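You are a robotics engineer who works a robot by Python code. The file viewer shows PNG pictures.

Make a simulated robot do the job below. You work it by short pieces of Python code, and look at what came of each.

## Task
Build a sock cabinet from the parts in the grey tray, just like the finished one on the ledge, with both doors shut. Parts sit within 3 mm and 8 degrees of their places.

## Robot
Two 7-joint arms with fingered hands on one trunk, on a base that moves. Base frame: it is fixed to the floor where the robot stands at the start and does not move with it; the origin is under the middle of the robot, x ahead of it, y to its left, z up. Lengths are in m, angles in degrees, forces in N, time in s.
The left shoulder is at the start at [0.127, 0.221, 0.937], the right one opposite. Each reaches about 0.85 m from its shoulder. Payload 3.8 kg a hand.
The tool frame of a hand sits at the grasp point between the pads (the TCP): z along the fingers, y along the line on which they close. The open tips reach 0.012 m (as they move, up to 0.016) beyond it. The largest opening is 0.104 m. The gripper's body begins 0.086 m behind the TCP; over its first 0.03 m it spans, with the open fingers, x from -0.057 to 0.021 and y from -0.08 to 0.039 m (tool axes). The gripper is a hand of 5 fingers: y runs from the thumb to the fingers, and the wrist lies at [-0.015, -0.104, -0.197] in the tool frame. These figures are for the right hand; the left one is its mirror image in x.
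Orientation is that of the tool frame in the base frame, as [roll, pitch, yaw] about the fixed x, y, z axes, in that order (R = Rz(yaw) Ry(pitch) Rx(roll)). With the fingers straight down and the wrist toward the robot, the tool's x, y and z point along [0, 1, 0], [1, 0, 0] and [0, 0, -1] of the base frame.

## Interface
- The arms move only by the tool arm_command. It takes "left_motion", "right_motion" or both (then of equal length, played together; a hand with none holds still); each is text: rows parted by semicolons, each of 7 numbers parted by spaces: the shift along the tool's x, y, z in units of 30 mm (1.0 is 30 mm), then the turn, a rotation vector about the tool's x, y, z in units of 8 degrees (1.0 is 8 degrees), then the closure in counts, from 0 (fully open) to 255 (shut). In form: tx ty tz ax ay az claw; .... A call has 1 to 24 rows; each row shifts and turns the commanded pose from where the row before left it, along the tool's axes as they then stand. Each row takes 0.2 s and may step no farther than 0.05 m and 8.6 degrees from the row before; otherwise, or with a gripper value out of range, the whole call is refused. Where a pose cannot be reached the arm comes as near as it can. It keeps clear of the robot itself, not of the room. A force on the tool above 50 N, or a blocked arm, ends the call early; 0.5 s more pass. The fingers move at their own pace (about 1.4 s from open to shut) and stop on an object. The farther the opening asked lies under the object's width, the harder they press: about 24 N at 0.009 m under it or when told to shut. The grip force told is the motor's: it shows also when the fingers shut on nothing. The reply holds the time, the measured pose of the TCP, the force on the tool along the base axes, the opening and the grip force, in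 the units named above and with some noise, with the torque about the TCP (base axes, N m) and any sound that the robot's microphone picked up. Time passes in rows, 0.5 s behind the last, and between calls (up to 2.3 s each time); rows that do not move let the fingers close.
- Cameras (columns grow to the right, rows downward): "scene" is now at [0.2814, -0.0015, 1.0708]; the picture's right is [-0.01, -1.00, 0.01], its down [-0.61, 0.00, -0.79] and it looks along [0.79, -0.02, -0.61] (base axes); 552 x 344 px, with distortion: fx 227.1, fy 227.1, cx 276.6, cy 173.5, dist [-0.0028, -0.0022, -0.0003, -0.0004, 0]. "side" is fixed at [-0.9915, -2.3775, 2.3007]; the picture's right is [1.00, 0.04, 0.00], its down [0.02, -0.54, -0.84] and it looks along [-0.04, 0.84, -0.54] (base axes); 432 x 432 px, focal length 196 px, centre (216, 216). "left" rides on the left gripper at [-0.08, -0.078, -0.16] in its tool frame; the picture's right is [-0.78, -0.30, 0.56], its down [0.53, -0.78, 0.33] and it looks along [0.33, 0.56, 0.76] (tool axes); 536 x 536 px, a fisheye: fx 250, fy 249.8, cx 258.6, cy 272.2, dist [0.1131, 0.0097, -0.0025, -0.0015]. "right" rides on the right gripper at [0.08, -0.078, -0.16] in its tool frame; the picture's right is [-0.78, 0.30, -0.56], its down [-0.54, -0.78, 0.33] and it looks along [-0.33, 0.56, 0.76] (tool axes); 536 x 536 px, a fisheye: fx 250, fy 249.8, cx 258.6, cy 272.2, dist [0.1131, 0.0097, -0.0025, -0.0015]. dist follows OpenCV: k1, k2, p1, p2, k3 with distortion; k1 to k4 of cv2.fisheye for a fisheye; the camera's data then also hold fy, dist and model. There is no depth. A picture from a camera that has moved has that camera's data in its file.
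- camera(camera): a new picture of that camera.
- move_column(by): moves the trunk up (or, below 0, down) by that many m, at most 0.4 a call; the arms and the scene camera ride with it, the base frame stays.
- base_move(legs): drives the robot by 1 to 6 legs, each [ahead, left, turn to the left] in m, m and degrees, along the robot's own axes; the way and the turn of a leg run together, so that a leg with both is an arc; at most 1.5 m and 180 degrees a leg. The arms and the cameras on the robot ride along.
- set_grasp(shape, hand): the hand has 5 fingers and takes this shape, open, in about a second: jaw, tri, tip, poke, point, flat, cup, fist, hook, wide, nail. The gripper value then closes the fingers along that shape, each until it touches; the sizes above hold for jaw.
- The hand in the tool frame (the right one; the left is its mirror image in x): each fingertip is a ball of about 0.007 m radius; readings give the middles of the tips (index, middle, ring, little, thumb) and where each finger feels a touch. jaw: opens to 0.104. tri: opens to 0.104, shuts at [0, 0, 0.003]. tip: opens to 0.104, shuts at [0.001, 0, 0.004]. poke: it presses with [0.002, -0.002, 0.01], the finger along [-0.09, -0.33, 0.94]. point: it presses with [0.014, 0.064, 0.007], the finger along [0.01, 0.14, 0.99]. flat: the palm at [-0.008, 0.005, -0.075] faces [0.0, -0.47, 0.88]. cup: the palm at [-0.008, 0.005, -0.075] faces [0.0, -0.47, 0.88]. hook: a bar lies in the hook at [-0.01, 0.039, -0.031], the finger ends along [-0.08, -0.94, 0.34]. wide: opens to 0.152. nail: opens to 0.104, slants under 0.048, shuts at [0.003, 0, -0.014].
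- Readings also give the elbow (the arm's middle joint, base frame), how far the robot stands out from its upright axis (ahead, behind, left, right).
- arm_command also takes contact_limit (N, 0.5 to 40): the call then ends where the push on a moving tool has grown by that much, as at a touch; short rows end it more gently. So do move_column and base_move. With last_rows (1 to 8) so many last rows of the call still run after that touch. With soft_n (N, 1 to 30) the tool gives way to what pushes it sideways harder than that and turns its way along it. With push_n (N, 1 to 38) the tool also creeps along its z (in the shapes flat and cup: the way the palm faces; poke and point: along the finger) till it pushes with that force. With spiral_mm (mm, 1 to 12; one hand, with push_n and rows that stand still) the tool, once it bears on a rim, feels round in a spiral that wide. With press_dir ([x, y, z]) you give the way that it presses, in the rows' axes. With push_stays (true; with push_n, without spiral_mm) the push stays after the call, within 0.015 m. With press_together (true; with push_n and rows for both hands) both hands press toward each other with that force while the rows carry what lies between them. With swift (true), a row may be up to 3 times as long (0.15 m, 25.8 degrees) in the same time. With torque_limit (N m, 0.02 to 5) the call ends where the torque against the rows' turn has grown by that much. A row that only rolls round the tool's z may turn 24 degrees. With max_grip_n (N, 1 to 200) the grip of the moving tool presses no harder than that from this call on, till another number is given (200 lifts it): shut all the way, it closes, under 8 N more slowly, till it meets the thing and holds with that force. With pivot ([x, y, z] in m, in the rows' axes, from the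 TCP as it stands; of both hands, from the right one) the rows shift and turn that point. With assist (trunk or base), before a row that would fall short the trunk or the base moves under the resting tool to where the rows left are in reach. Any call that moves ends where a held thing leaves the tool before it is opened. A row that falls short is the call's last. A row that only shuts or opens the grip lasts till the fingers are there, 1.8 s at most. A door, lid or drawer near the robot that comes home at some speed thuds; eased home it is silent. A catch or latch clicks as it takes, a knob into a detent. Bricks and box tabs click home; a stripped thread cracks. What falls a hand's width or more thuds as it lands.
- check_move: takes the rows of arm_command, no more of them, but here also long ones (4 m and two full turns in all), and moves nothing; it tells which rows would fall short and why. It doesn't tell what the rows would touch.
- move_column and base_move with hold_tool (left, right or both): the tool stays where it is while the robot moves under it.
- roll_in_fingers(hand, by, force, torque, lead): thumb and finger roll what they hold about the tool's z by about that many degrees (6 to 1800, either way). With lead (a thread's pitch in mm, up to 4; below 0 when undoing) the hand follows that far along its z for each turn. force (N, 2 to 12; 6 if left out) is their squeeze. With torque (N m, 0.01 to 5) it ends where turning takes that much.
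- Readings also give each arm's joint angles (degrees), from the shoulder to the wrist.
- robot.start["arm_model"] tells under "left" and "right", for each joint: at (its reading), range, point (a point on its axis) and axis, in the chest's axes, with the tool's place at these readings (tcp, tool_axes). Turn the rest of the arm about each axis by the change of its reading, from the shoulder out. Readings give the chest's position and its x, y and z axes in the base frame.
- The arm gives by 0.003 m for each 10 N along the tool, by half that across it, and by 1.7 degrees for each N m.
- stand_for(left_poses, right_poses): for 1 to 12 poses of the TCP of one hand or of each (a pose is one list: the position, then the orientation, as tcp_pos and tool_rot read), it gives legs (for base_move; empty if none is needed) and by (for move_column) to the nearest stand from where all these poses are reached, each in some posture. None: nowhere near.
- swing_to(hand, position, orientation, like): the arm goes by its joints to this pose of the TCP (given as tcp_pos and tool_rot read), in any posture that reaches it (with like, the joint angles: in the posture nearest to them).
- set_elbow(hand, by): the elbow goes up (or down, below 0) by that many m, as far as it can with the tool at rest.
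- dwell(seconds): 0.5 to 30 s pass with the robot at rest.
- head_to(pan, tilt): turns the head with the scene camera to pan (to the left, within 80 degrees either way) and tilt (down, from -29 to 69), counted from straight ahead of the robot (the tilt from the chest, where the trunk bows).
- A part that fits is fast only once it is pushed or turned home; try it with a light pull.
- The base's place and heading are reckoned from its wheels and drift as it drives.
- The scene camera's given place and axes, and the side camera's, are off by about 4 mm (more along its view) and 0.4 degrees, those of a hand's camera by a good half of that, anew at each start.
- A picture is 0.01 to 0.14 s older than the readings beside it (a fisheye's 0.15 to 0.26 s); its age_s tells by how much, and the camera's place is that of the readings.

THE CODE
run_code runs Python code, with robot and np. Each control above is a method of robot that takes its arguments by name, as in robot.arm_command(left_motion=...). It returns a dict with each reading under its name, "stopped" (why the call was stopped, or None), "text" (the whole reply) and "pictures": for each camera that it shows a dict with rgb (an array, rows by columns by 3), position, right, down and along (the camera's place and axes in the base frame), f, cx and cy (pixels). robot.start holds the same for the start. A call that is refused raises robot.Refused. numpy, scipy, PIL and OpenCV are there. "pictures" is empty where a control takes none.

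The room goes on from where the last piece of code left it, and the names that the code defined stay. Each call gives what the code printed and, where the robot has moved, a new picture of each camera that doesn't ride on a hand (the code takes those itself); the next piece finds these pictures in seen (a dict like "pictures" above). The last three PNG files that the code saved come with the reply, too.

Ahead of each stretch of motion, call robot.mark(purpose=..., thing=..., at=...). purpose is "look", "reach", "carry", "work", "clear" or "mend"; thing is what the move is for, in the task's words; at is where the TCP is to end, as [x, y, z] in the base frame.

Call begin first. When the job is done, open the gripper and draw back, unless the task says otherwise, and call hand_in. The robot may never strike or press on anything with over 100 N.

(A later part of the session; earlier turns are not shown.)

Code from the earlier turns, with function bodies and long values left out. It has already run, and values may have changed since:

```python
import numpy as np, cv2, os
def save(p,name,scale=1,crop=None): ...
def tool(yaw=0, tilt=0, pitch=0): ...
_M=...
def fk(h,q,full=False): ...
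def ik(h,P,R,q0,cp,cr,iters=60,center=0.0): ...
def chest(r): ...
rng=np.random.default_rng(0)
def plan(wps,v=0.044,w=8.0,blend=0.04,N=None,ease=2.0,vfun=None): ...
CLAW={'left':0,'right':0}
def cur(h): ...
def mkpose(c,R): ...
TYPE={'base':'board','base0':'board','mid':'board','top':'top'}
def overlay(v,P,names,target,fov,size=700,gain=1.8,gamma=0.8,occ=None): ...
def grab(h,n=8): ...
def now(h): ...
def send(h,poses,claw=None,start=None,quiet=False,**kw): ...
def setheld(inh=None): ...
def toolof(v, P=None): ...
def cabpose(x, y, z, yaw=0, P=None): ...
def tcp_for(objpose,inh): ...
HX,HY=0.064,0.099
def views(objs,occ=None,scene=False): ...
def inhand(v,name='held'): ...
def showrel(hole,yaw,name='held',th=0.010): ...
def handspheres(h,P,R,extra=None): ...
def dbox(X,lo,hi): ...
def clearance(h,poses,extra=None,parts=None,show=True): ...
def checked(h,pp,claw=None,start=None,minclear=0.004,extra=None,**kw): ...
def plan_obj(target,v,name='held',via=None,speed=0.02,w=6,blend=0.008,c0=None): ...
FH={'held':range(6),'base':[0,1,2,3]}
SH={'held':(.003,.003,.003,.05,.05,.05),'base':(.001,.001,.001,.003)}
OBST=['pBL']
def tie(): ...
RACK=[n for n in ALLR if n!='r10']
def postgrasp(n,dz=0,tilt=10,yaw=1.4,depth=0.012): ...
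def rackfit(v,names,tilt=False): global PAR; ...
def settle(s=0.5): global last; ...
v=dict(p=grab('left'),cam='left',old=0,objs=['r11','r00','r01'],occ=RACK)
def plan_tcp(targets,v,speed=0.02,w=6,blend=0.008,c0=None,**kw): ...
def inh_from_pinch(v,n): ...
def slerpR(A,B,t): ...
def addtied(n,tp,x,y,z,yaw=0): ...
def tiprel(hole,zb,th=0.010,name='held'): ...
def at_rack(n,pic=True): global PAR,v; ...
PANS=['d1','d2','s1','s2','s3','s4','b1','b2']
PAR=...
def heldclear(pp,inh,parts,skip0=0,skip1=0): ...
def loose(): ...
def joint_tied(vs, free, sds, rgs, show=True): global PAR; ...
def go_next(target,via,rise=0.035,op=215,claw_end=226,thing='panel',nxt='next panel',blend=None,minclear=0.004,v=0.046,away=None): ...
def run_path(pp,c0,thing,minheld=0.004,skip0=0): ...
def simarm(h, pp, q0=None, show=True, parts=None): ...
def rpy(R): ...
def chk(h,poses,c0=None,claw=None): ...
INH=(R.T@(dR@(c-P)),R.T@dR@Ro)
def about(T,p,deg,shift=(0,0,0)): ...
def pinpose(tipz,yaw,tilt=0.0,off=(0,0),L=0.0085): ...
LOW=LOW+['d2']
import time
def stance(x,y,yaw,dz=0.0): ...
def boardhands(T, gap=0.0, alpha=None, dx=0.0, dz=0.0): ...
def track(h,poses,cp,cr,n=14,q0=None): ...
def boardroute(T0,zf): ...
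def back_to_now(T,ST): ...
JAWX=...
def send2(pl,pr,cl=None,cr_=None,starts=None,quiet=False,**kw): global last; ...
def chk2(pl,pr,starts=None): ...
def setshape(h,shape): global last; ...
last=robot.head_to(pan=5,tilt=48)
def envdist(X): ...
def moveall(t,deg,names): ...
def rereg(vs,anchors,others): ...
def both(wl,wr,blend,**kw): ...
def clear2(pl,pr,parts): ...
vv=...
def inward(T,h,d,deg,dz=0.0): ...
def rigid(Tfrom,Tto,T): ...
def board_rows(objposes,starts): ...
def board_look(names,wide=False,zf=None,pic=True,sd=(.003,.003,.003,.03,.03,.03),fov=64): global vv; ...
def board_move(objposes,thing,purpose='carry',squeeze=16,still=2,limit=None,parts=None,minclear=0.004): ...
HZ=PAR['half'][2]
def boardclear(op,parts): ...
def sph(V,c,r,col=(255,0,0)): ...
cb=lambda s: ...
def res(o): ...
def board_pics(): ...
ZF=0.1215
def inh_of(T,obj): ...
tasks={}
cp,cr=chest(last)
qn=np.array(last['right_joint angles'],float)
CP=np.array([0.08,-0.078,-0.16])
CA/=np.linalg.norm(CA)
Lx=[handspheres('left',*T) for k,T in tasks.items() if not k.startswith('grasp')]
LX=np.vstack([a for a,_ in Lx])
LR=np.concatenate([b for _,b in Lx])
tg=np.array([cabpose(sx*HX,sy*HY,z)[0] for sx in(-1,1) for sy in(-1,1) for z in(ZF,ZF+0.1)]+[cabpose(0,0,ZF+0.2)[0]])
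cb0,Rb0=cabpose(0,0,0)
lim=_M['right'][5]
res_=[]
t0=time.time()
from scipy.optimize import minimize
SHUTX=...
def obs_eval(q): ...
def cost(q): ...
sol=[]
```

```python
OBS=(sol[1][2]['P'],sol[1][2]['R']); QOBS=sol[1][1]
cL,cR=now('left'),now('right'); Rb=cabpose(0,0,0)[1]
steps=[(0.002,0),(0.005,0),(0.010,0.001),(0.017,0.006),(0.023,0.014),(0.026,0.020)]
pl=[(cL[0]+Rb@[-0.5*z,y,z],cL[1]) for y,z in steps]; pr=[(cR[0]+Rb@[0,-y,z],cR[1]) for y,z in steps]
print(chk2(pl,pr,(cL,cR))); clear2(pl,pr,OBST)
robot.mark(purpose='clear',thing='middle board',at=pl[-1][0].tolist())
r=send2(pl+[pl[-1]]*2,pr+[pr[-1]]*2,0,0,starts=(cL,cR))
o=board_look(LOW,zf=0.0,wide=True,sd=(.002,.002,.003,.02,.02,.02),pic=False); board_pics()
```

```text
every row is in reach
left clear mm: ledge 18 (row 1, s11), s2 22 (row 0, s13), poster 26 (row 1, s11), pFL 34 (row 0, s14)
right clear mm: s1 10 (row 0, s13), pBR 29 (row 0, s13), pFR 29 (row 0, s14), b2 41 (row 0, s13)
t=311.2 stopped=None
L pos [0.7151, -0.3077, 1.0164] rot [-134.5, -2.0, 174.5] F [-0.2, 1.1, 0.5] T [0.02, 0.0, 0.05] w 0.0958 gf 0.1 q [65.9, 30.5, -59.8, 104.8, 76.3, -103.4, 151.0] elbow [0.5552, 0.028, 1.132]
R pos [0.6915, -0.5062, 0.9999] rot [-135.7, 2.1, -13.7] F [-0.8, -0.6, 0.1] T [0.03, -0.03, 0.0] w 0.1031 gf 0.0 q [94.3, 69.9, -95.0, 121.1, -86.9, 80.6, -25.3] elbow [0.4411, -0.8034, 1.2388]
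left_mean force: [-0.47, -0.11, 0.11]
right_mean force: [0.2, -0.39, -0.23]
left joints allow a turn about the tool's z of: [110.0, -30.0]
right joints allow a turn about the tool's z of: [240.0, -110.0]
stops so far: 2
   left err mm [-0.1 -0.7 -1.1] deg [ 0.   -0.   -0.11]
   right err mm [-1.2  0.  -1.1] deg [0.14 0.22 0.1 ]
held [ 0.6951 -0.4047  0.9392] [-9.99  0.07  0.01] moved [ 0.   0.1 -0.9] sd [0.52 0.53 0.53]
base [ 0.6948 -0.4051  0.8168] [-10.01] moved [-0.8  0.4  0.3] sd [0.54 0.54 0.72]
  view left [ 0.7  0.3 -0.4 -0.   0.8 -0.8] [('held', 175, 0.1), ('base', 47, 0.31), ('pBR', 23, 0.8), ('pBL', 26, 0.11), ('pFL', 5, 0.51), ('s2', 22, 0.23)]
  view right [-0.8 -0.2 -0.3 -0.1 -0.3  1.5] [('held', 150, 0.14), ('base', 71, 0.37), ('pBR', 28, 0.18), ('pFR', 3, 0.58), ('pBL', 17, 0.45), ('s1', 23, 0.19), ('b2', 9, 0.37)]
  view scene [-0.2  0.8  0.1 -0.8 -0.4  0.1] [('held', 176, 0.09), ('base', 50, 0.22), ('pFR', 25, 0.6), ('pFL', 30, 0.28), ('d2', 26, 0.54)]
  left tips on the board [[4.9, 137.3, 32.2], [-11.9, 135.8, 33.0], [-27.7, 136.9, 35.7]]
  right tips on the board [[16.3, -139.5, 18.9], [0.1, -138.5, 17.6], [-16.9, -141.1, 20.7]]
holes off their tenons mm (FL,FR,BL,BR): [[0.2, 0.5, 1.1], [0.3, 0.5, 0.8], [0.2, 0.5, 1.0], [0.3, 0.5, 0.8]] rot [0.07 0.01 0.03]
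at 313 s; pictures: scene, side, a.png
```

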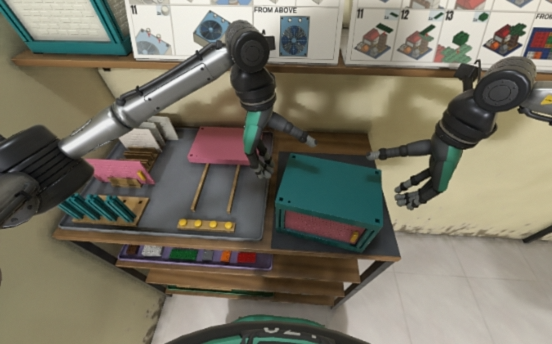

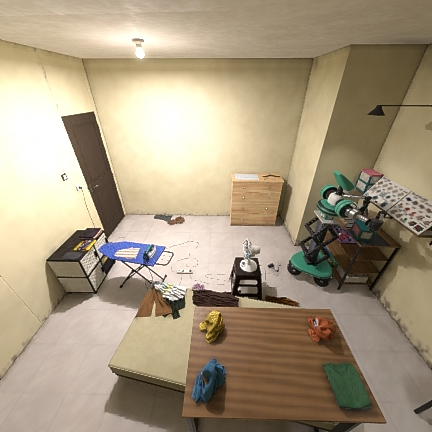

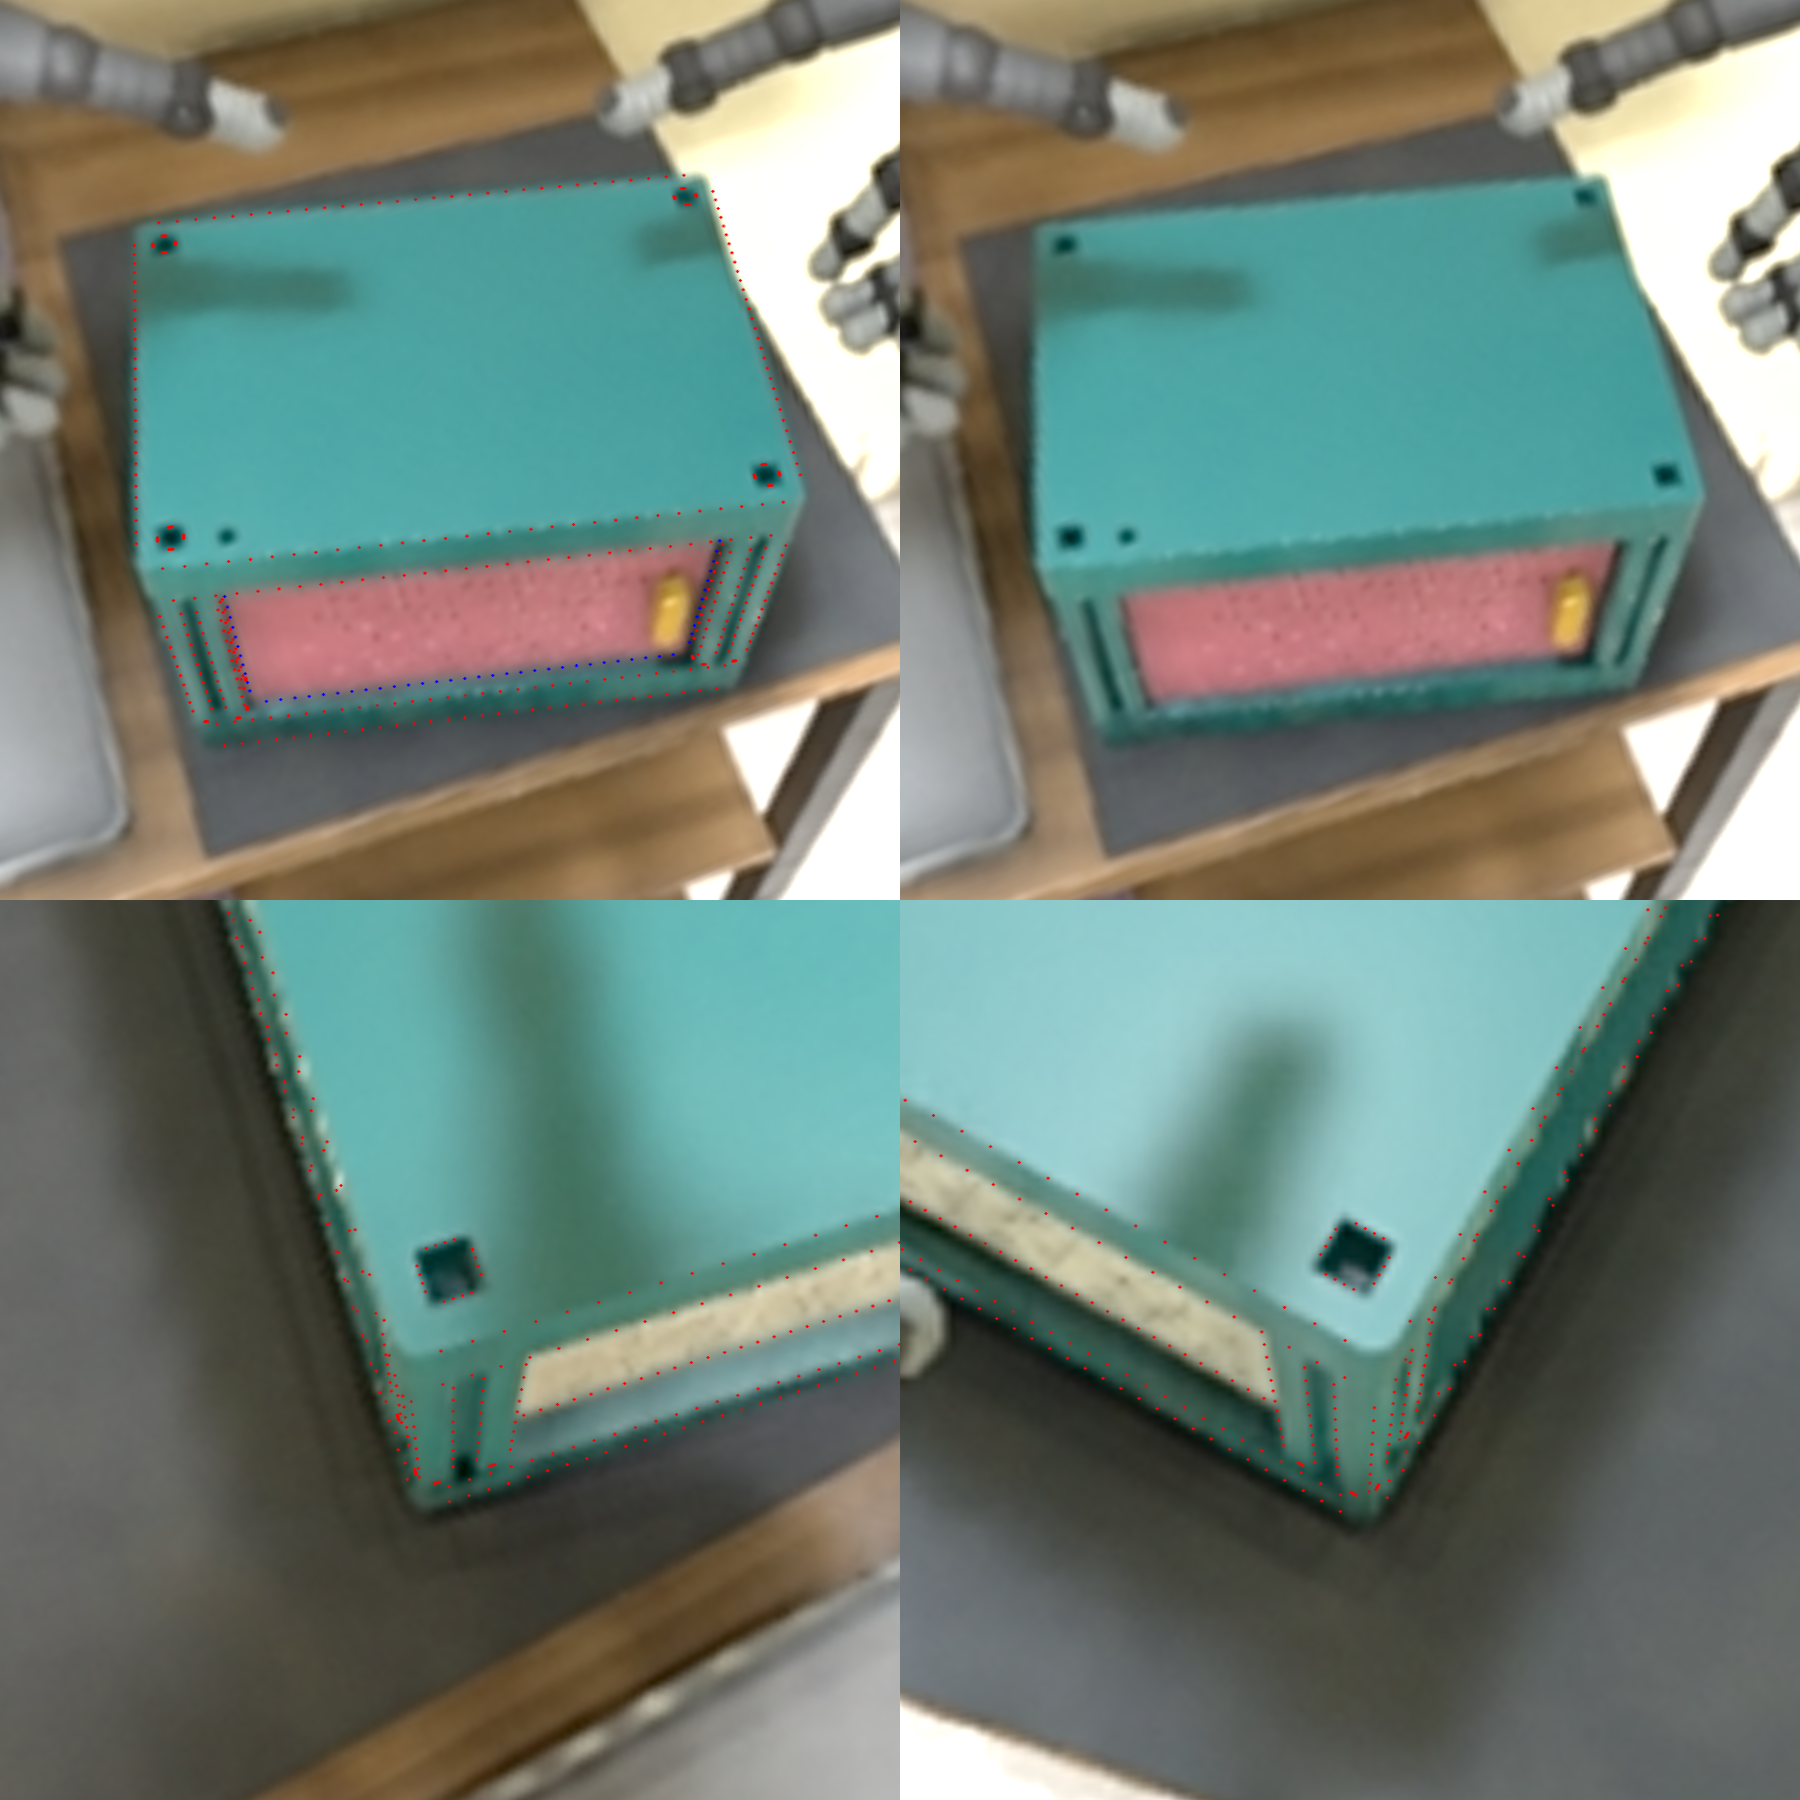

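```python
ZF=0.1218
addtied('mid','board',0,0,ZF-HZ,0); LOW=LOW+['mid']; UP=['mid']
cL,cR=now('left'),now('right'); print(PAR['r00'],SH,FH)
tgt=postgrasp('r00',0.05,12,np.degrees(PAR['r00'][3]))
wl=[cL,(np.array([0.70,-0.25,1.03]),slerpR(cL[1],tgt[1],0.12)),(np.array([0.69,-0.05,1.01]),slerpR(cL[1],tgt[1],0.6)),(tgt[0]+[0.005,-0.01,0.025],tgt[1]),tgt]
wr=[cR,(cR[0]+[-0.004,-0.05,0.012],slerpR(cR[1],OBS[1],0.2)),OBS]
pl=plan(wl,blend=[0.03,0.07,0.02],v=0.044,vfun=lambda p:0.016+0.5*np.linalg.norm(p-tgt[0])); pr=plan(wr,blend=0.02,v=0.02,w=5); pr=pr+[pr[-1]]*(len(pl)-len(pr))
print(len(pl),chk2(pl,pr,(cL,cR))); clear2(pl,pr,OBST+RACK+PANS); o_=simarm('left',pl); o_=simarm('right',pr)
```

```text
[0.6392 0.1017 0.8157 0.0236 0.     0.    ] {'held': (0.003, 0.003, 0.003, 0.05, 0.05, 0.05), 'base': (0.001, 0.001, 0.001, 0.003)} {'held': range(0, 6), 'base': [0, 1, 2, 3]}
15 every row is in reach
left clear mm: mid 43 (row 0, s13), ledge 44 (row 0, s11), poster 48 (row 0, s11), r00 50 (row 14, s13)
right clear mm: mid 28 (row 0, s13), ledge 39 (row 6, s11), s1 47 (row 0, s13), poster 50 (row 4, s11)
arm: max err 0.0000, least margin 7, end q [ 54. 111. -75. 135.  44. -43.  50.] elbow [0.258 0.186 1.292]
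  links clear mm: wall 43 (row 10), ledge 117 (row 0), poster 127 (row 0)
arm: max err 0.0000, least margin 22, end q [ 87.  74. -96.  91. -52.  93. -64.] elbow [ 0.421 -0.812  1.222]
  links clear mm: poster 80 (row 9), ledge 86 (row 9), mid 234 (row 0)
at 315 s; pictures: scene, side
```

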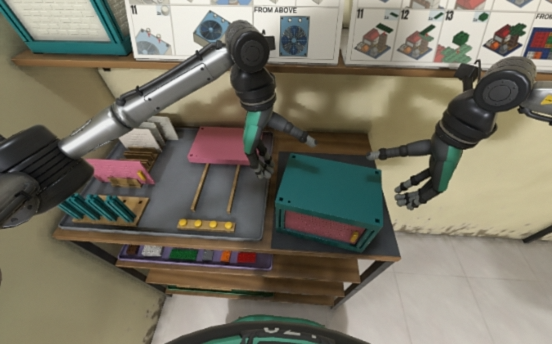

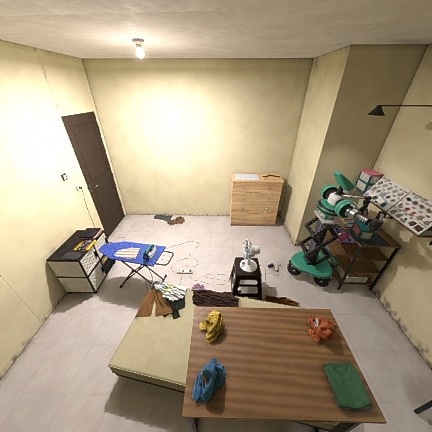

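```python
tgt=postgrasp('r00',0.036,12,np.degrees(PAR['r00'][3]))
robot.mark(purpose='reach',thing='first upper post',at=tgt[0].tolist())
setshape('left','tip'); cL,cR=now('left'),now('right')
wl=[cL,(np.array([0.70,-0.25,1.03]),slerpR(cL[1],tgt[1],0.12)),(np.array([0.69,-0.05,1.005]),slerpR(cL[1],tgt[1],0.6)),(tgt[0]+[0.005,-0.01,0.03],tgt[1]),tgt]
pl=plan(wl,blend=[0.03,0.07,0.02],v=0.044,vfun=lambda p:0.016+0.5*np.linalg.norm(p-tgt[0]))+[tgt]*2; pr=plan([cR]+wr[1:],blend=0.02,v=0.02,w=5); pr=pr+[pr[-1]]*(len(pl)-len(pr)); N=len(pl)
if chk2(pl,pr,(cL,cR)).startswith('every'):
    r=send2(pl,pr,np.clip(np.linspace(-20,260,N),0,172),np.clip(np.linspace(-60,420,N),0,240),starts=(cL,cR))
    at_rack('r00')
    wR=dict(p=grab('right'),cam='right',old=0); save(overlay(wR,PAR,LOW,cabpose(0,0,0.17)[0],60,900,gain=1.4,occ=LOW),'a.png')
```

```text
t=320.8 stopped=None
L pos [0.639, 0.0999, 0.9434] rot [180.0, -11.8, 91.1] F [0.3, -0.1, 0.7] T [-0.02, -0.01, 0.03] w 0.0328 gf 0.1 q [61.7, 108.8, -83.5, 134.8, 40.6, -44.3, 49.4] elbow [0.26, 0.1871, 1.2729]
R pos [0.6729, -0.5919, 0.9987] rot [-110.8, 29.7, -3.1] F [0.1, -0.3, -0.7] T [0.04, -0.02, -0.02] w 0.0048 gf 0.1 q [85.7, 74.6, -94.4, 91.9, -52.1, 92.7, -63.7] elbow [0.4179, -0.8124, 1.2185]
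left_mean force: [0.0, 0.06, -0.46]
right_mean force: [0.15, 0.12, -0.2]
left joints allow a turn about the tool's z of: [210.0, -120.0]
right joints allow a turn about the tool's z of: [50.0, -90.0]
stops so far: 2
   left err mm [ 0.8 -1.6  0.7] deg [-0.2  -0.   -0.25]
   right err mm [-0.  -0.4 -0.6] deg [ 0.04 -0.04 -0.01]
r00 [0.6405 0.1029 0.816 ] [1.1 0.  0. ] moved mm [1.3 1.2 0.3] sd [0.32 0.53 0.77] [(129, 0.16)]
at 321 s; pictures: scene, side, b.png, a.png
```

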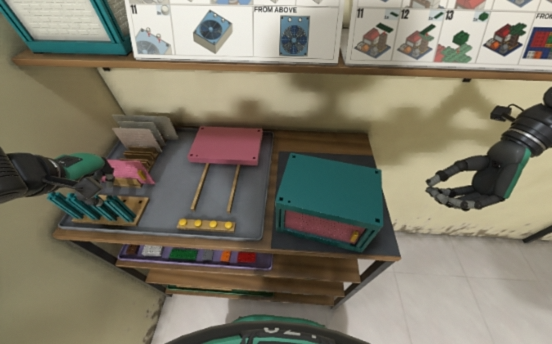

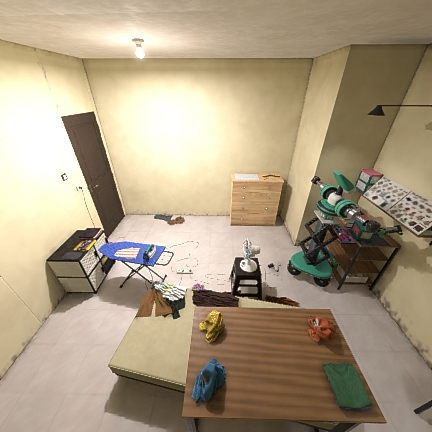

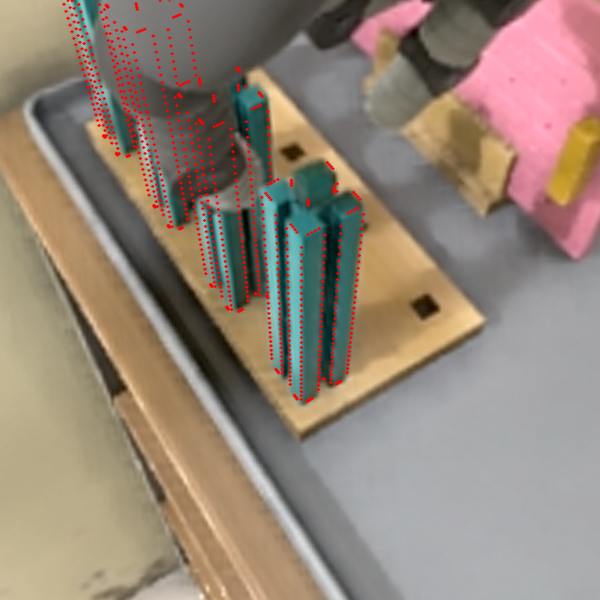

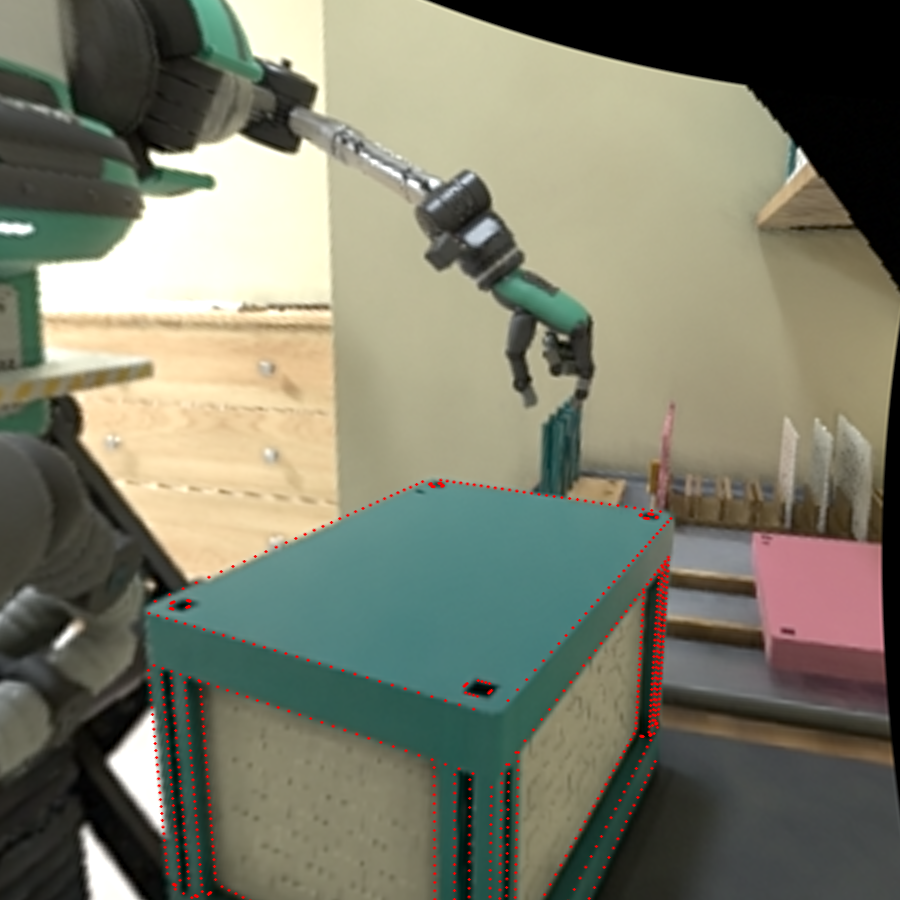

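```python
def grasp_post(n,tilt,yaw=None):
    global INH
    yaw=np.degrees(PAR[n][3]) if yaw is None else yaw; TYPE['held']='post'
    c0=now('left'); e=cur('left')[0]-c0[0]; T=postgrasp(n,0,tilt,yaw)
    pp,_=plan_tcp([postgrasp(n,0.026,tilt,yaw),T],v,speed=0.012,c0=c0); pp=[(P+0.6*e*min(1,(i+1)/2),R) for i,(P,R) in enumerate(pp)]
    robot.mark(purpose='reach',thing='upper post',at=T[0].tolist())
    r=checked('left',pp+[pp[-1]]*2,[CLAW['left']]*(len(pp)+1)+[255],start=c0,max_grip_n=14)
    if r is None: return None
    w=dict(p=grab('left'),cam='left',old=0,occ=RACK+PANS); RACK.remove(n); rackfit(w,[k for k in RACK if abs(PAR[k][1]-PAR[n][1]+0.02)<0.08]+['top']+[k for k in PANS if k=='d1'])
    INH=inh_from_pinch(w,n); print('axis in tool',INH[1][:,2],INH[0]); setheld(); P,R=toolof(w); PAR['held']=mkpose(P+R@INH[0],R@INH[1])
    save(overlay(w,PAR,['held'],PAR['held'][:3]+[0,0,0.06],36,600,gain=1.6),'a.png'); return r
r=grasp_post('r00',12)
```

```text
clear mm: table 147 (row 4, s7), wall 154 (row 2, s9), ledge 182 (row 0, s9)
t=323.6 stopped=None
L pos [0.64, 0.1028, 0.9083] rot [180.0, -11.9, 91.4] F [-0.2, 0.9, -0.4] T [-0.04, -0.01, 0.02] w 0.0152 gf 11.8 q [59.8, 105.2, -87.8, 131.6, 32.3, -41.8, 55.2] elbow [0.2752, 0.1934, 1.2621]
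left_mean force: [-0.15, 0.13, 0.14]
left_touch: [[-0.0001, 0.0103, 0.0034], -, -, -, [0.0001, -0.0097, 0.0034]]
right_mean force: [0.17, 0.13, 0.12]
left joints allow a turn about the tool's z of: [20.0, -120.0]
stops so far: 2
  err mm [ 0.9 -0.2  1.8] deg [-0.34 -0.    0.09]
hand really at [0.639  0.1031 0.907 ] reading off by [-1.   0.3 -1.3] [('r01', 34, 0.08), ('top', 165, 0.08), ('d1', 66, 0.22)]
axis in tool [ 0.2219 -0.0168 -0.9749] [-0.0191  0.0015  0.089 ]
at 324 s; pictures: scene, side, a.png
```

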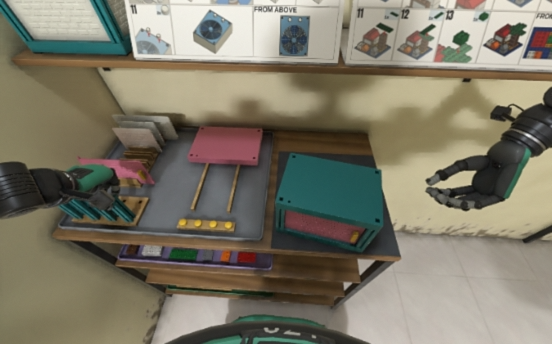

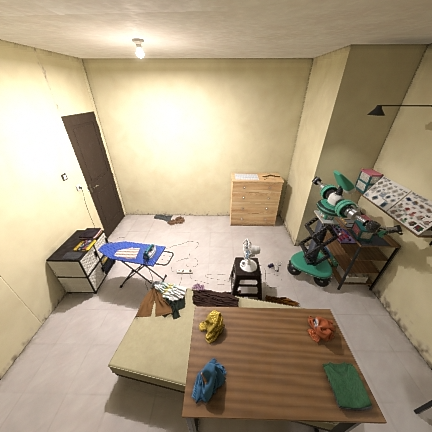

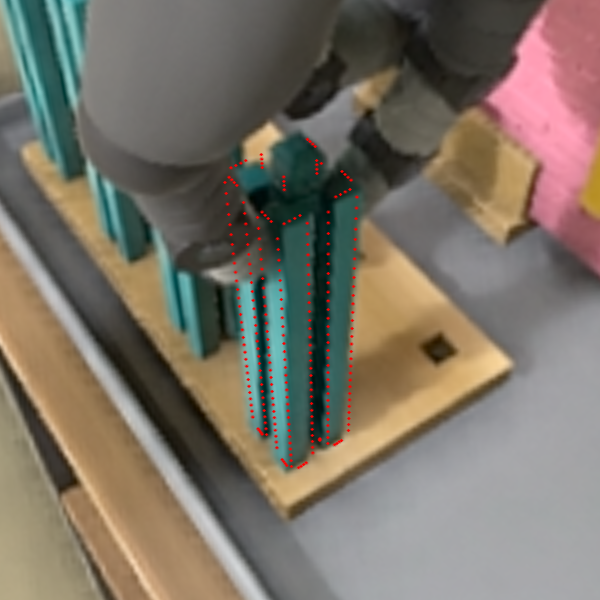

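```python
def post_path(hole,zb,yaw,via,gap=0.008,lift=0.032,up=0.022):
    c0=now('left'); Th=tcp_for(cabpose(hole[0],hole[1],zb+0.010+gap,yaw),INH)
    wps=[c0,(c0[0]+[0,0,lift],c0[1])]+[(np.array(p,float),slerpR(c0[1],Th[1],t) if np.isscalar(t) else t) for p,t in via]+[(Th[0]+[0,0,up],Th[1]),Th]
    pp=plan(wps,blend=[0.012]+[0.06]*len(via)+[0.018],v=0.042,vfun=lambda p:0.016+0.6*min(np.linalg.norm(p-Th[0]),np.linalg.norm(p-c0[0])))
    q=pp if len(pp)<=24 else [pp[int(i)] for i in np.linspace(0,len(pp)-1,24).round()]
    print(len(pp),'rows',chk('left',q+[(Th[0]-[0,0,0.019],Th[1])] if len(q)<24 else q,c0)); return pp,c0
def post_look(hole,zb,yaw,names,wide=False,pic=True):
    global vv,INH
    setheld(); vv=views(['held']+names,list(dict.fromkeys(['held']+names+OBST)),scene=True)
    joint_tied(vv,FH,{'held':(.005,.005,.003,.08,.06,.06) if wide else SH['held'],'base':SH['base']},rgs=((7,2.5),(5,2),(4,1.2),(3,0.8),(2,0.5),(1.4,0.3),(1.2,0.3)) if wide else ((4,1.2),(3,0.8),(2,0.5),(1.4,0.3),(1.2,0.3)),show=wide)
    INH=inhand(vv[0]); showrel((hole[0],hole[1],zb),yaw)
    if pic:
        c=cabpose(hole[0],hole[1],zb)[0]; save(np.hstack([overlay(w,PAR,['held']+names,c+[0,0,0.045],f,600,occ=w['occ']) for w,f in zip(vv,(30,30,24))]),'a.png')
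    return tiprel(hole,zb)
H_=(HX,HY); pp,c0=post_path(H_,ZF,0,[((0.72,-0.02,1.0),0.3),((0.745,-0.21,1.075),0.9)])
r=run_path(pp,c0,'upper post to the rear left hole')
if r: t=post_look(H_,ZF,0,UP,wide=True)
```

```text
16 rows every row is in reach
held clear mm: mid 8 (row 15), table 8 (row 0), pBL 21 (row 15), r01 25 (row 0), b2 30 (row 15)
clear mm: ledge 17 (row 14, s8), poster 29 (row 13, s9), model 112 (row 6, s9)
t=327.3 stopped=None
L pos [0.7753, -0.3198, 1.0569] rot [-179.0, -12.9, 79.7] F [0.5, -0.8, -0.7] T [0.04, -0.01, 0.01] w 0.0139 gf 5.9 q [83.3, 21.1, -76.9, 104.2, 44.9, -97.9, 60.2] elbow [0.5943, -0.0201, 1.196]
left_mean force: [0.16, -0.03, -0.84]
left_touch: [[0.0002, 0.01, 0.004], -, -, -, [0.0012, -0.0102, 0.0029]]
right_mean force: [0.17, -0.02, -0.4]
left joints allow a turn about the tool's z of: [150.0, -110.0]
stops so far: 2
  err mm [ 0.5  0.1 -1.5] deg [ 0.08 -0.   -0.06]
held [ 0.7737 -0.3181  0.9666] [-7.68  1.07  1.9 ] moved [-1.8  0.4  0.7] sd [0.61 0.61 0.66]
base [ 0.6956 -0.4052  0.8167] [-10.14] moved [ 0.8 -0.1 -0.2] sd [0.54 0.55 0.54]
  view left [-0.2 -1.  -0.4 -0.2 -0.2 -0.2] [('held', 92, 0.13), ('mid', 86, 0.07)]
  view right [ 0.2  0.4  0.8  0.1  0.7 -0.5] [('held', 62, 0.11), ('mid', 122, 0.14)]
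  view scene [-0.3  0.7  0.1 -0.9  0.   0.3] [('held', 58, 0.17), ('mid', 155, 0.08)]
tip rel hole mm [-2.74  0.68  7.37] rot deg [1.03 1.93 2.45]
at 327 s; pictures: scene, side, a.png
```

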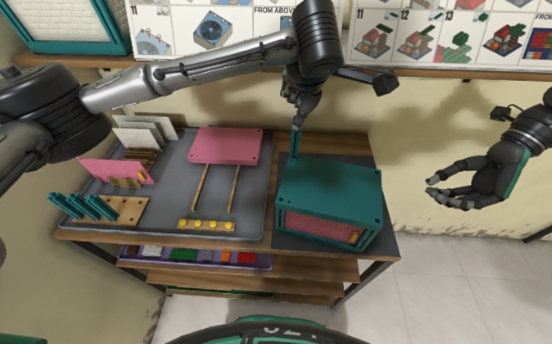

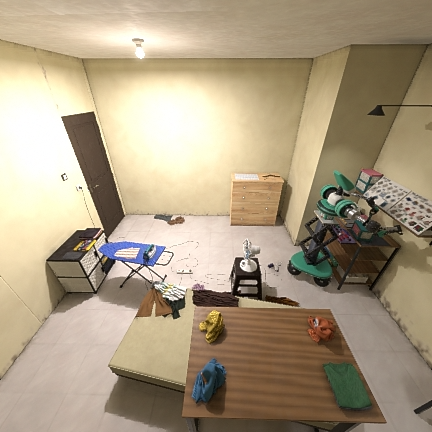

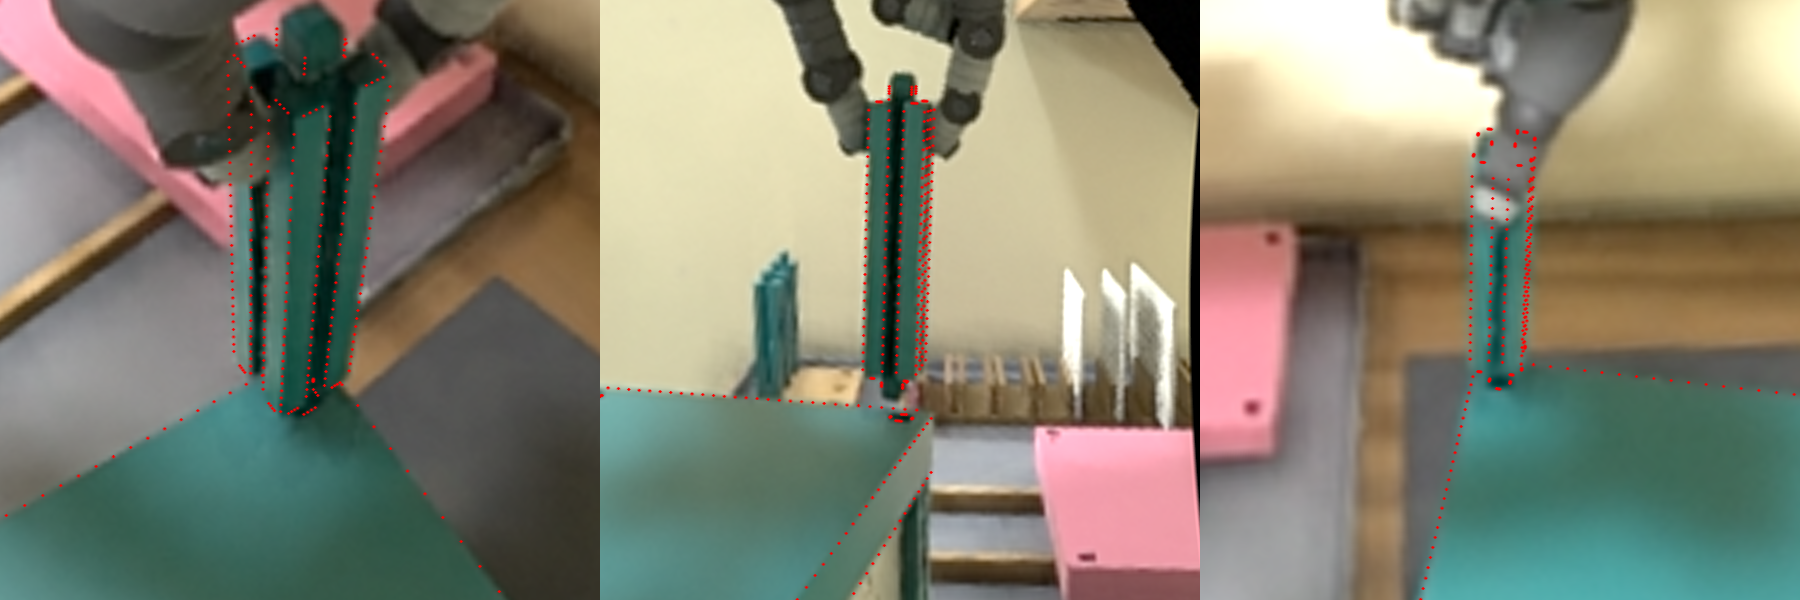

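```python
def put_post2(hole,zb,yaw,names):
    c0=now('left'); e=cur('left')[0]-c0[0]
    pp,_=plan_obj(cabpose(hole[0],hole[1],zb+0.0125,yaw),vv[0],speed=0.005,w=2.5,c0=c0); pp=[(P+0.5*e*(i+1)/len(pp),R) for i,(P,R) in enumerate(pp)]
    robot.mark(purpose='carry',thing='upper post into its hole',at=(pp[-1][0]-[0,0,0.0125]).tolist())
    send('left',pp+[pp[-1]]*2,255,start=c0,quiet=True); t=post_look(hole,zb,yaw,names,pic=False)
    for k in range(2):
        if np.hypot(t[0],t[1])<0.0016 or t[2]<0: break
        c0=now('left'); T=(c0[0]-cabpose(0,0,0)[1]@np.array([t[0],t[1],max(t[2]-0.0018,0)]),c0[1]); send('left',[T]*3,255,start=c0,quiet=True); t=post_look(hole,zb,yaw,names,pic=False)
    c0=now('left'); Rb=cabpose(0,0,0)[1]; A=c0[0]-Rb@np.array([t[0],t[1],np.clip(t[2]-0.0012,0,0.002)]); D=c0[0][2]-(t[2]+0.0115); n=int(np.ceil((A[2]-D)/0.0028))
    pp=[(A,c0[1])]+[(np.array([A[0],A[1],A[2]+(D-A[2])*k/n]),c0[1]) for k in range(1,n+1)]
    robot.mark(purpose='work',thing='upper post into its hole',at=pp[-1][0].tolist())
    r=send('left',pp+[pp[-1]]*2,255,start=c0,contact_limit=3,quiet=True); print('t',r['time_s'],r['stopped'] and r['stopped'][:20],'F',r['left_ft_force'],'gf',r['left_grip_force'])
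    if r['stopped']: settle(0.5)
    t=post_look(hole,zb,yaw,names); return t[2]<-0.008
ok=put_post2(H_,ZF,0,UP); print(ok)
```

```text
tip rel hole mm [ 1.31 -0.31  0.8 ] rot deg [-0.19 -0.48  0.08]
t 330.2 None F [0.3, -0.5, 1.1] gf 6.7
tip rel hole mm [ 0.22 -0.02 -9.97] rot deg [-0.25 -0.13 -0.45]
True
at 330 s; pictures: scene, side, a.png
```

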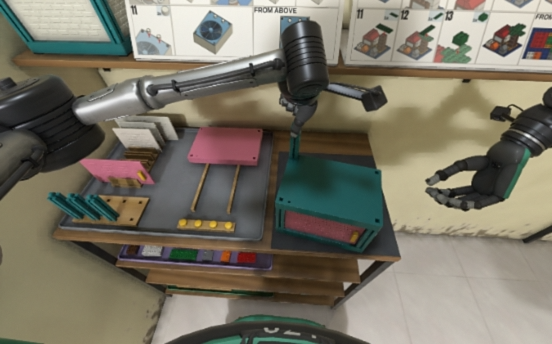

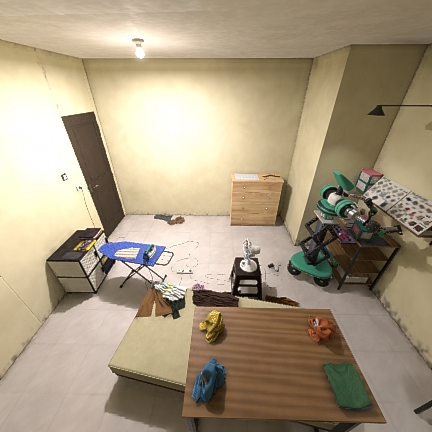

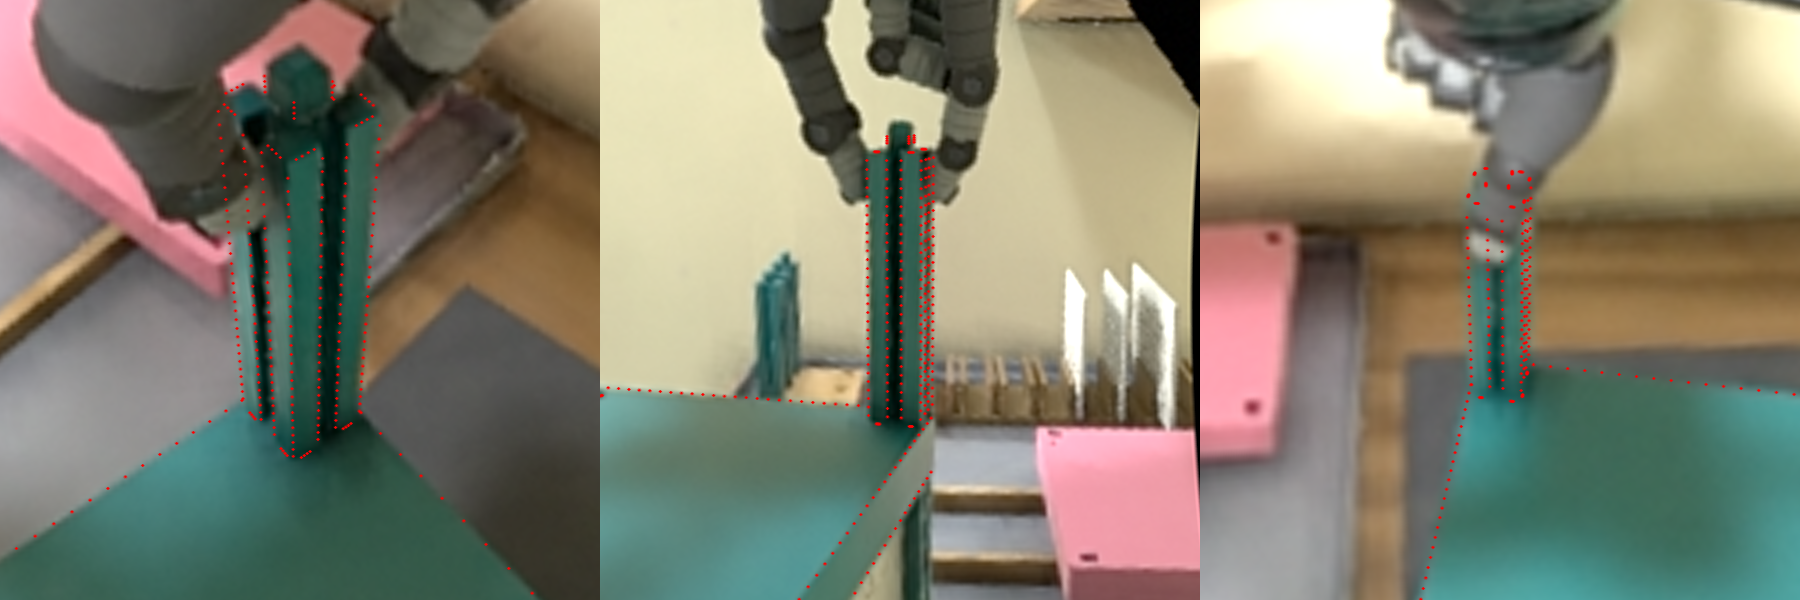

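```python
addtied('uBL','post',HX,HY,ZF,0); UP=UP+['uBL']
def next_post(n,tilt,via,away=(-0.002,0,0.036)):
    tgt=postgrasp(n,0.036,tilt,np.degrees(PAR[n][3]))
    r=go_next(tgt,via+[(tgt[0]+[0.008,-0.012,0.028],1.0)],away=away,op=174,claw_end=172,thing='upper post',nxt='next upper post',blend=[0.012]+[0.06]*len(via)+[0.02])
    if r: at_rack(n); return grasp_post(n,tilt)
r=next_post('r01',12,[((0.745,-0.21,1.085),0.1),((0.72,0.0,1.02),0.7)])
if r:
    H_=(HX,-HY); pp,c0=post_path(H_,ZF,0,[((0.72,0.02,1.0),0.3),((0.715,-0.22,1.08),0.9),((0.70,-0.40,1.085),1.0)])
    heldclear(pp,INH,OBST+RACK+PANS+loose()); clearance('left',pp); o_=simarm('left',pp)
```

```text
clear mm: ledge 22 (row 0, s9), poster 38 (row 2, s9), uBL 44 (row 0, s7)
17 rows
t=335.5 stopped=None
L pos [0.6352, 0.1504, 0.9432] rot [-179.8, -11.8, 91.1] F [-0.2, 0.0, 0.1] T [0.0, -0.01, 0.04] w 0.0313 gf 0.1 q [62.9, 112.2, -85.5, 128.3, 48.2, -36.9, 38.8] elbow [0.242, 0.1869, 1.2828]
left_mean force: [-0.19, 0.29, -0.23]
right_mean force: [0.12, 0.37, -0.4]
left joints allow a turn about the tool's z of: [10.0, -130.0]
stops so far: 2
  err mm [-1.9  1.6  0.5] deg [-0.2   0.19 -0.21]
r01 [0.6382 0.1495 0.8154] [0.97 0.   0.  ] moved mm [ 0.1  0.5 -0.3] sd [0.34 0.54 0.81] [(123, 0.15)]
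clear mm: wall 108 (row 0, s9), table 147 (row 4, s7), ledge 182 (row 0, s9)
t=338.3 stopped=None
L pos [0.6379, 0.1485, 0.9073] rot [179.8, -12.3, 91.2] F [-0.3, 0.1, 0.4] T [0.0, 0.01, -0.02] w 0.0127 gf 14.2 q [62.5, 108.1, -90.8, 125.7, 37.5, -34.9, 47.1] elbow [0.2604, 0.1898, 1.2713]
left_mean force: [0.13, -0.03, 0.22]
left_touch: [[-0.0011, 0.0084, 0.0045], -, -, -, [-0.0002, -0.0114, 0.0023]]
right_mean force: [0.03, -0.09, 0.09]
left joints allow a turn about the tool's z of: [10.0, -130.0]
stops so far: 2
  err mm [-0.  -0.3  1.1] deg [ 0.01  0.02 -0.01]
hand really at [0.6373 0.149  0.9079] reading off by [-0.6  0.5  0.6] [('r02', 34, 0.09), ('top', 125, 0.14), ('d1', 94, 0.23)]
axis in tool [ 0.2107 -0.0183 -0.9774] [-0.0194  0.0007  0.0905]
21 rows every row is in reach
held clear mm: table 8 (row 0), mid 8 (row 20), pBR 21 (row 20), r02 27 (row 0), b2 30 (row 20)
clear mm: ledge 56 (row 19, s8), poster 66 (row 18, s9), other 68 (row 20, s10)
arm: max err 0.0000, least margin 7, end q [ 88. -15. -81.  72.  44. -97.  66.] elbow [ 0.587 -0.2    1.217]
  links clear mm: wall 42 (row 4), ledge 178 (row 15), poster 179 (row 15)
at 338 s; pictures: scene, side, b.png, a.png
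```

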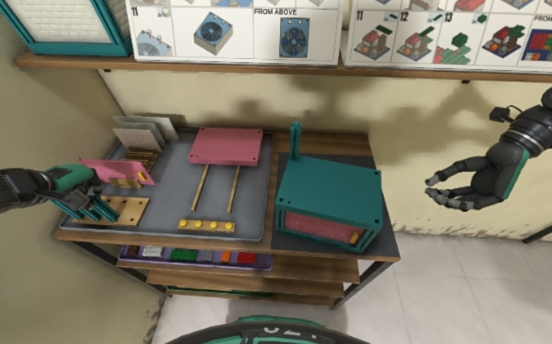

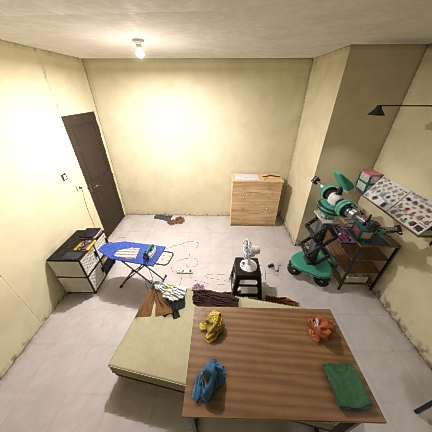

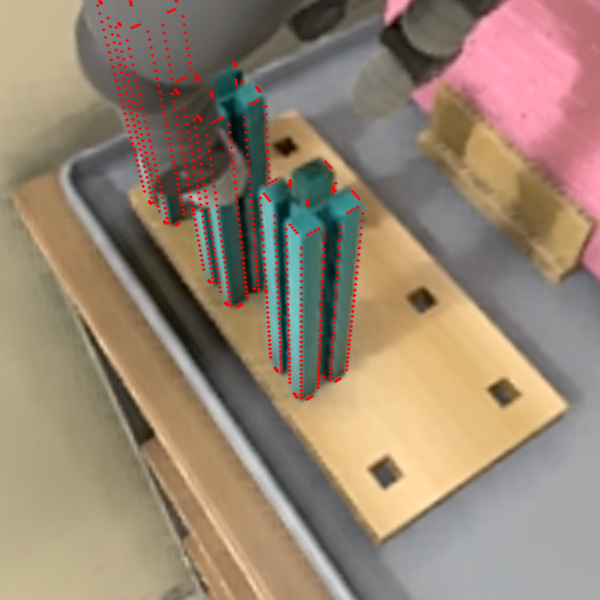

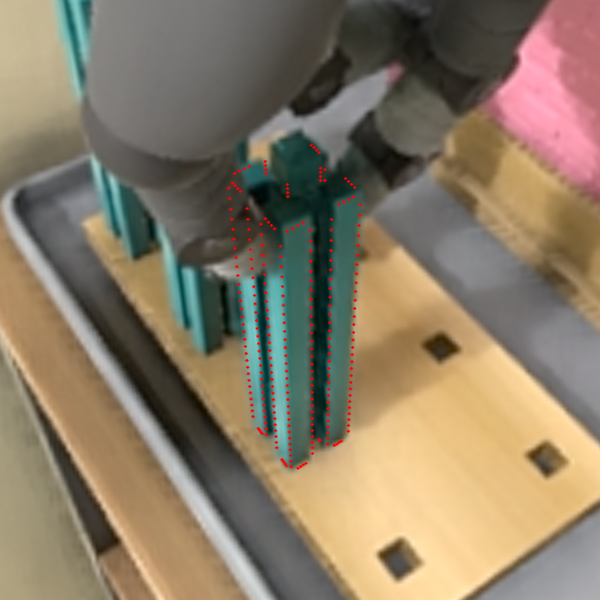

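```python
r=run_path(pp,c0,'upper post to the rear right hole')
if r:
    t=post_look(H_,ZF,0,UP,wide=True)
    if np.hypot(t[0],t[1])<0.008 and t[2]>0.002: ok=put_post2(H_,ZF,0,UP); print(ok)
```

```text
held clear mm: table 8 (row 0), mid 8 (row 20), pBR 21 (row 20), r02 27 (row 0), b2 30 (row 20)
clear mm: ledge 56 (row 19, s8), poster 66 (row 18, s9), other 68 (row 20, s10)
t=343.3 stopped=None
L pos [0.7437, -0.5143, 1.059] rot [-179.1, -12.0, 79.5] F [-0.4, 0.3, -1.4] T [0.0, 0.02, -0.02] w 0.0126 gf 14.0 q [96.7, -14.2, -90.2, 72.2, 55.8, -91.3, 71.7] elbow [0.5871, -0.1958, 1.258]
left_mean force: [-0.1, 0.05, -0.26]
left_touch: [[-0.0015, 0.0102, 0.0035], -, -, -, [-0.0016, -0.0093, 0.003]]
right_mean force: [-0.04, 0.09, -0.29]
left joints allow a turn about the tool's z of: [100.0, -20.0]
stops so far: 2
  err mm [ 0.9 -0.1 -0.9] deg [-0.19 -0.14 -0.2 ]
held [ 0.741  -0.5164  0.9674] [-8.82 -0.9   1.23] moved [-1.9 -2.1  0.9] sd [0.54 0.56 0.53]
base [ 0.6968 -0.405   0.8168] [-10.16] moved [ 0.6  0.3 -0.1] sd [0.54 0.54 0.55]
  view left [ 0.7 -0.6 -0.7 -0.9 -0.3 -0.9] [('held', 90, 0.21), ('mid', 93, 0.15), ('uBL', 106, 0.19)]
  view right [-0.1  0.6  0.5 -0.1 -0.9 -0.2] [('held', 148, 0.21), ('mid', 114, 0.15), ('uBL', 85, 0.15)]
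  view scene [-0.2  0.   0.3 -0.4 -0.   0.1] [('held', 93, 0.38), ('mid', 157, 0.1), ('uBL', 104, 0.29)]
tip rel hole mm [-0.96 -3.08  8.05] rot deg [-0.92  1.22  1.35]
tip rel hole mm [-1.34  1.98  1.64] rot deg [ 0.43  1.09 -2.43]
tip rel hole mm [ 0.59 -0.22  2.15] rot deg [ 0.41  1.13 -1.69]
t 347.0 stopped in row 7 (le F [-0.7, 0.8, 1.0] gf 14.7
tip rel hole mm [ 0.27 -0.14 -9.19] rot deg [ 0.95  1.02 -1.01]
True
at 348 s; pictures: scene, side, a.png
```

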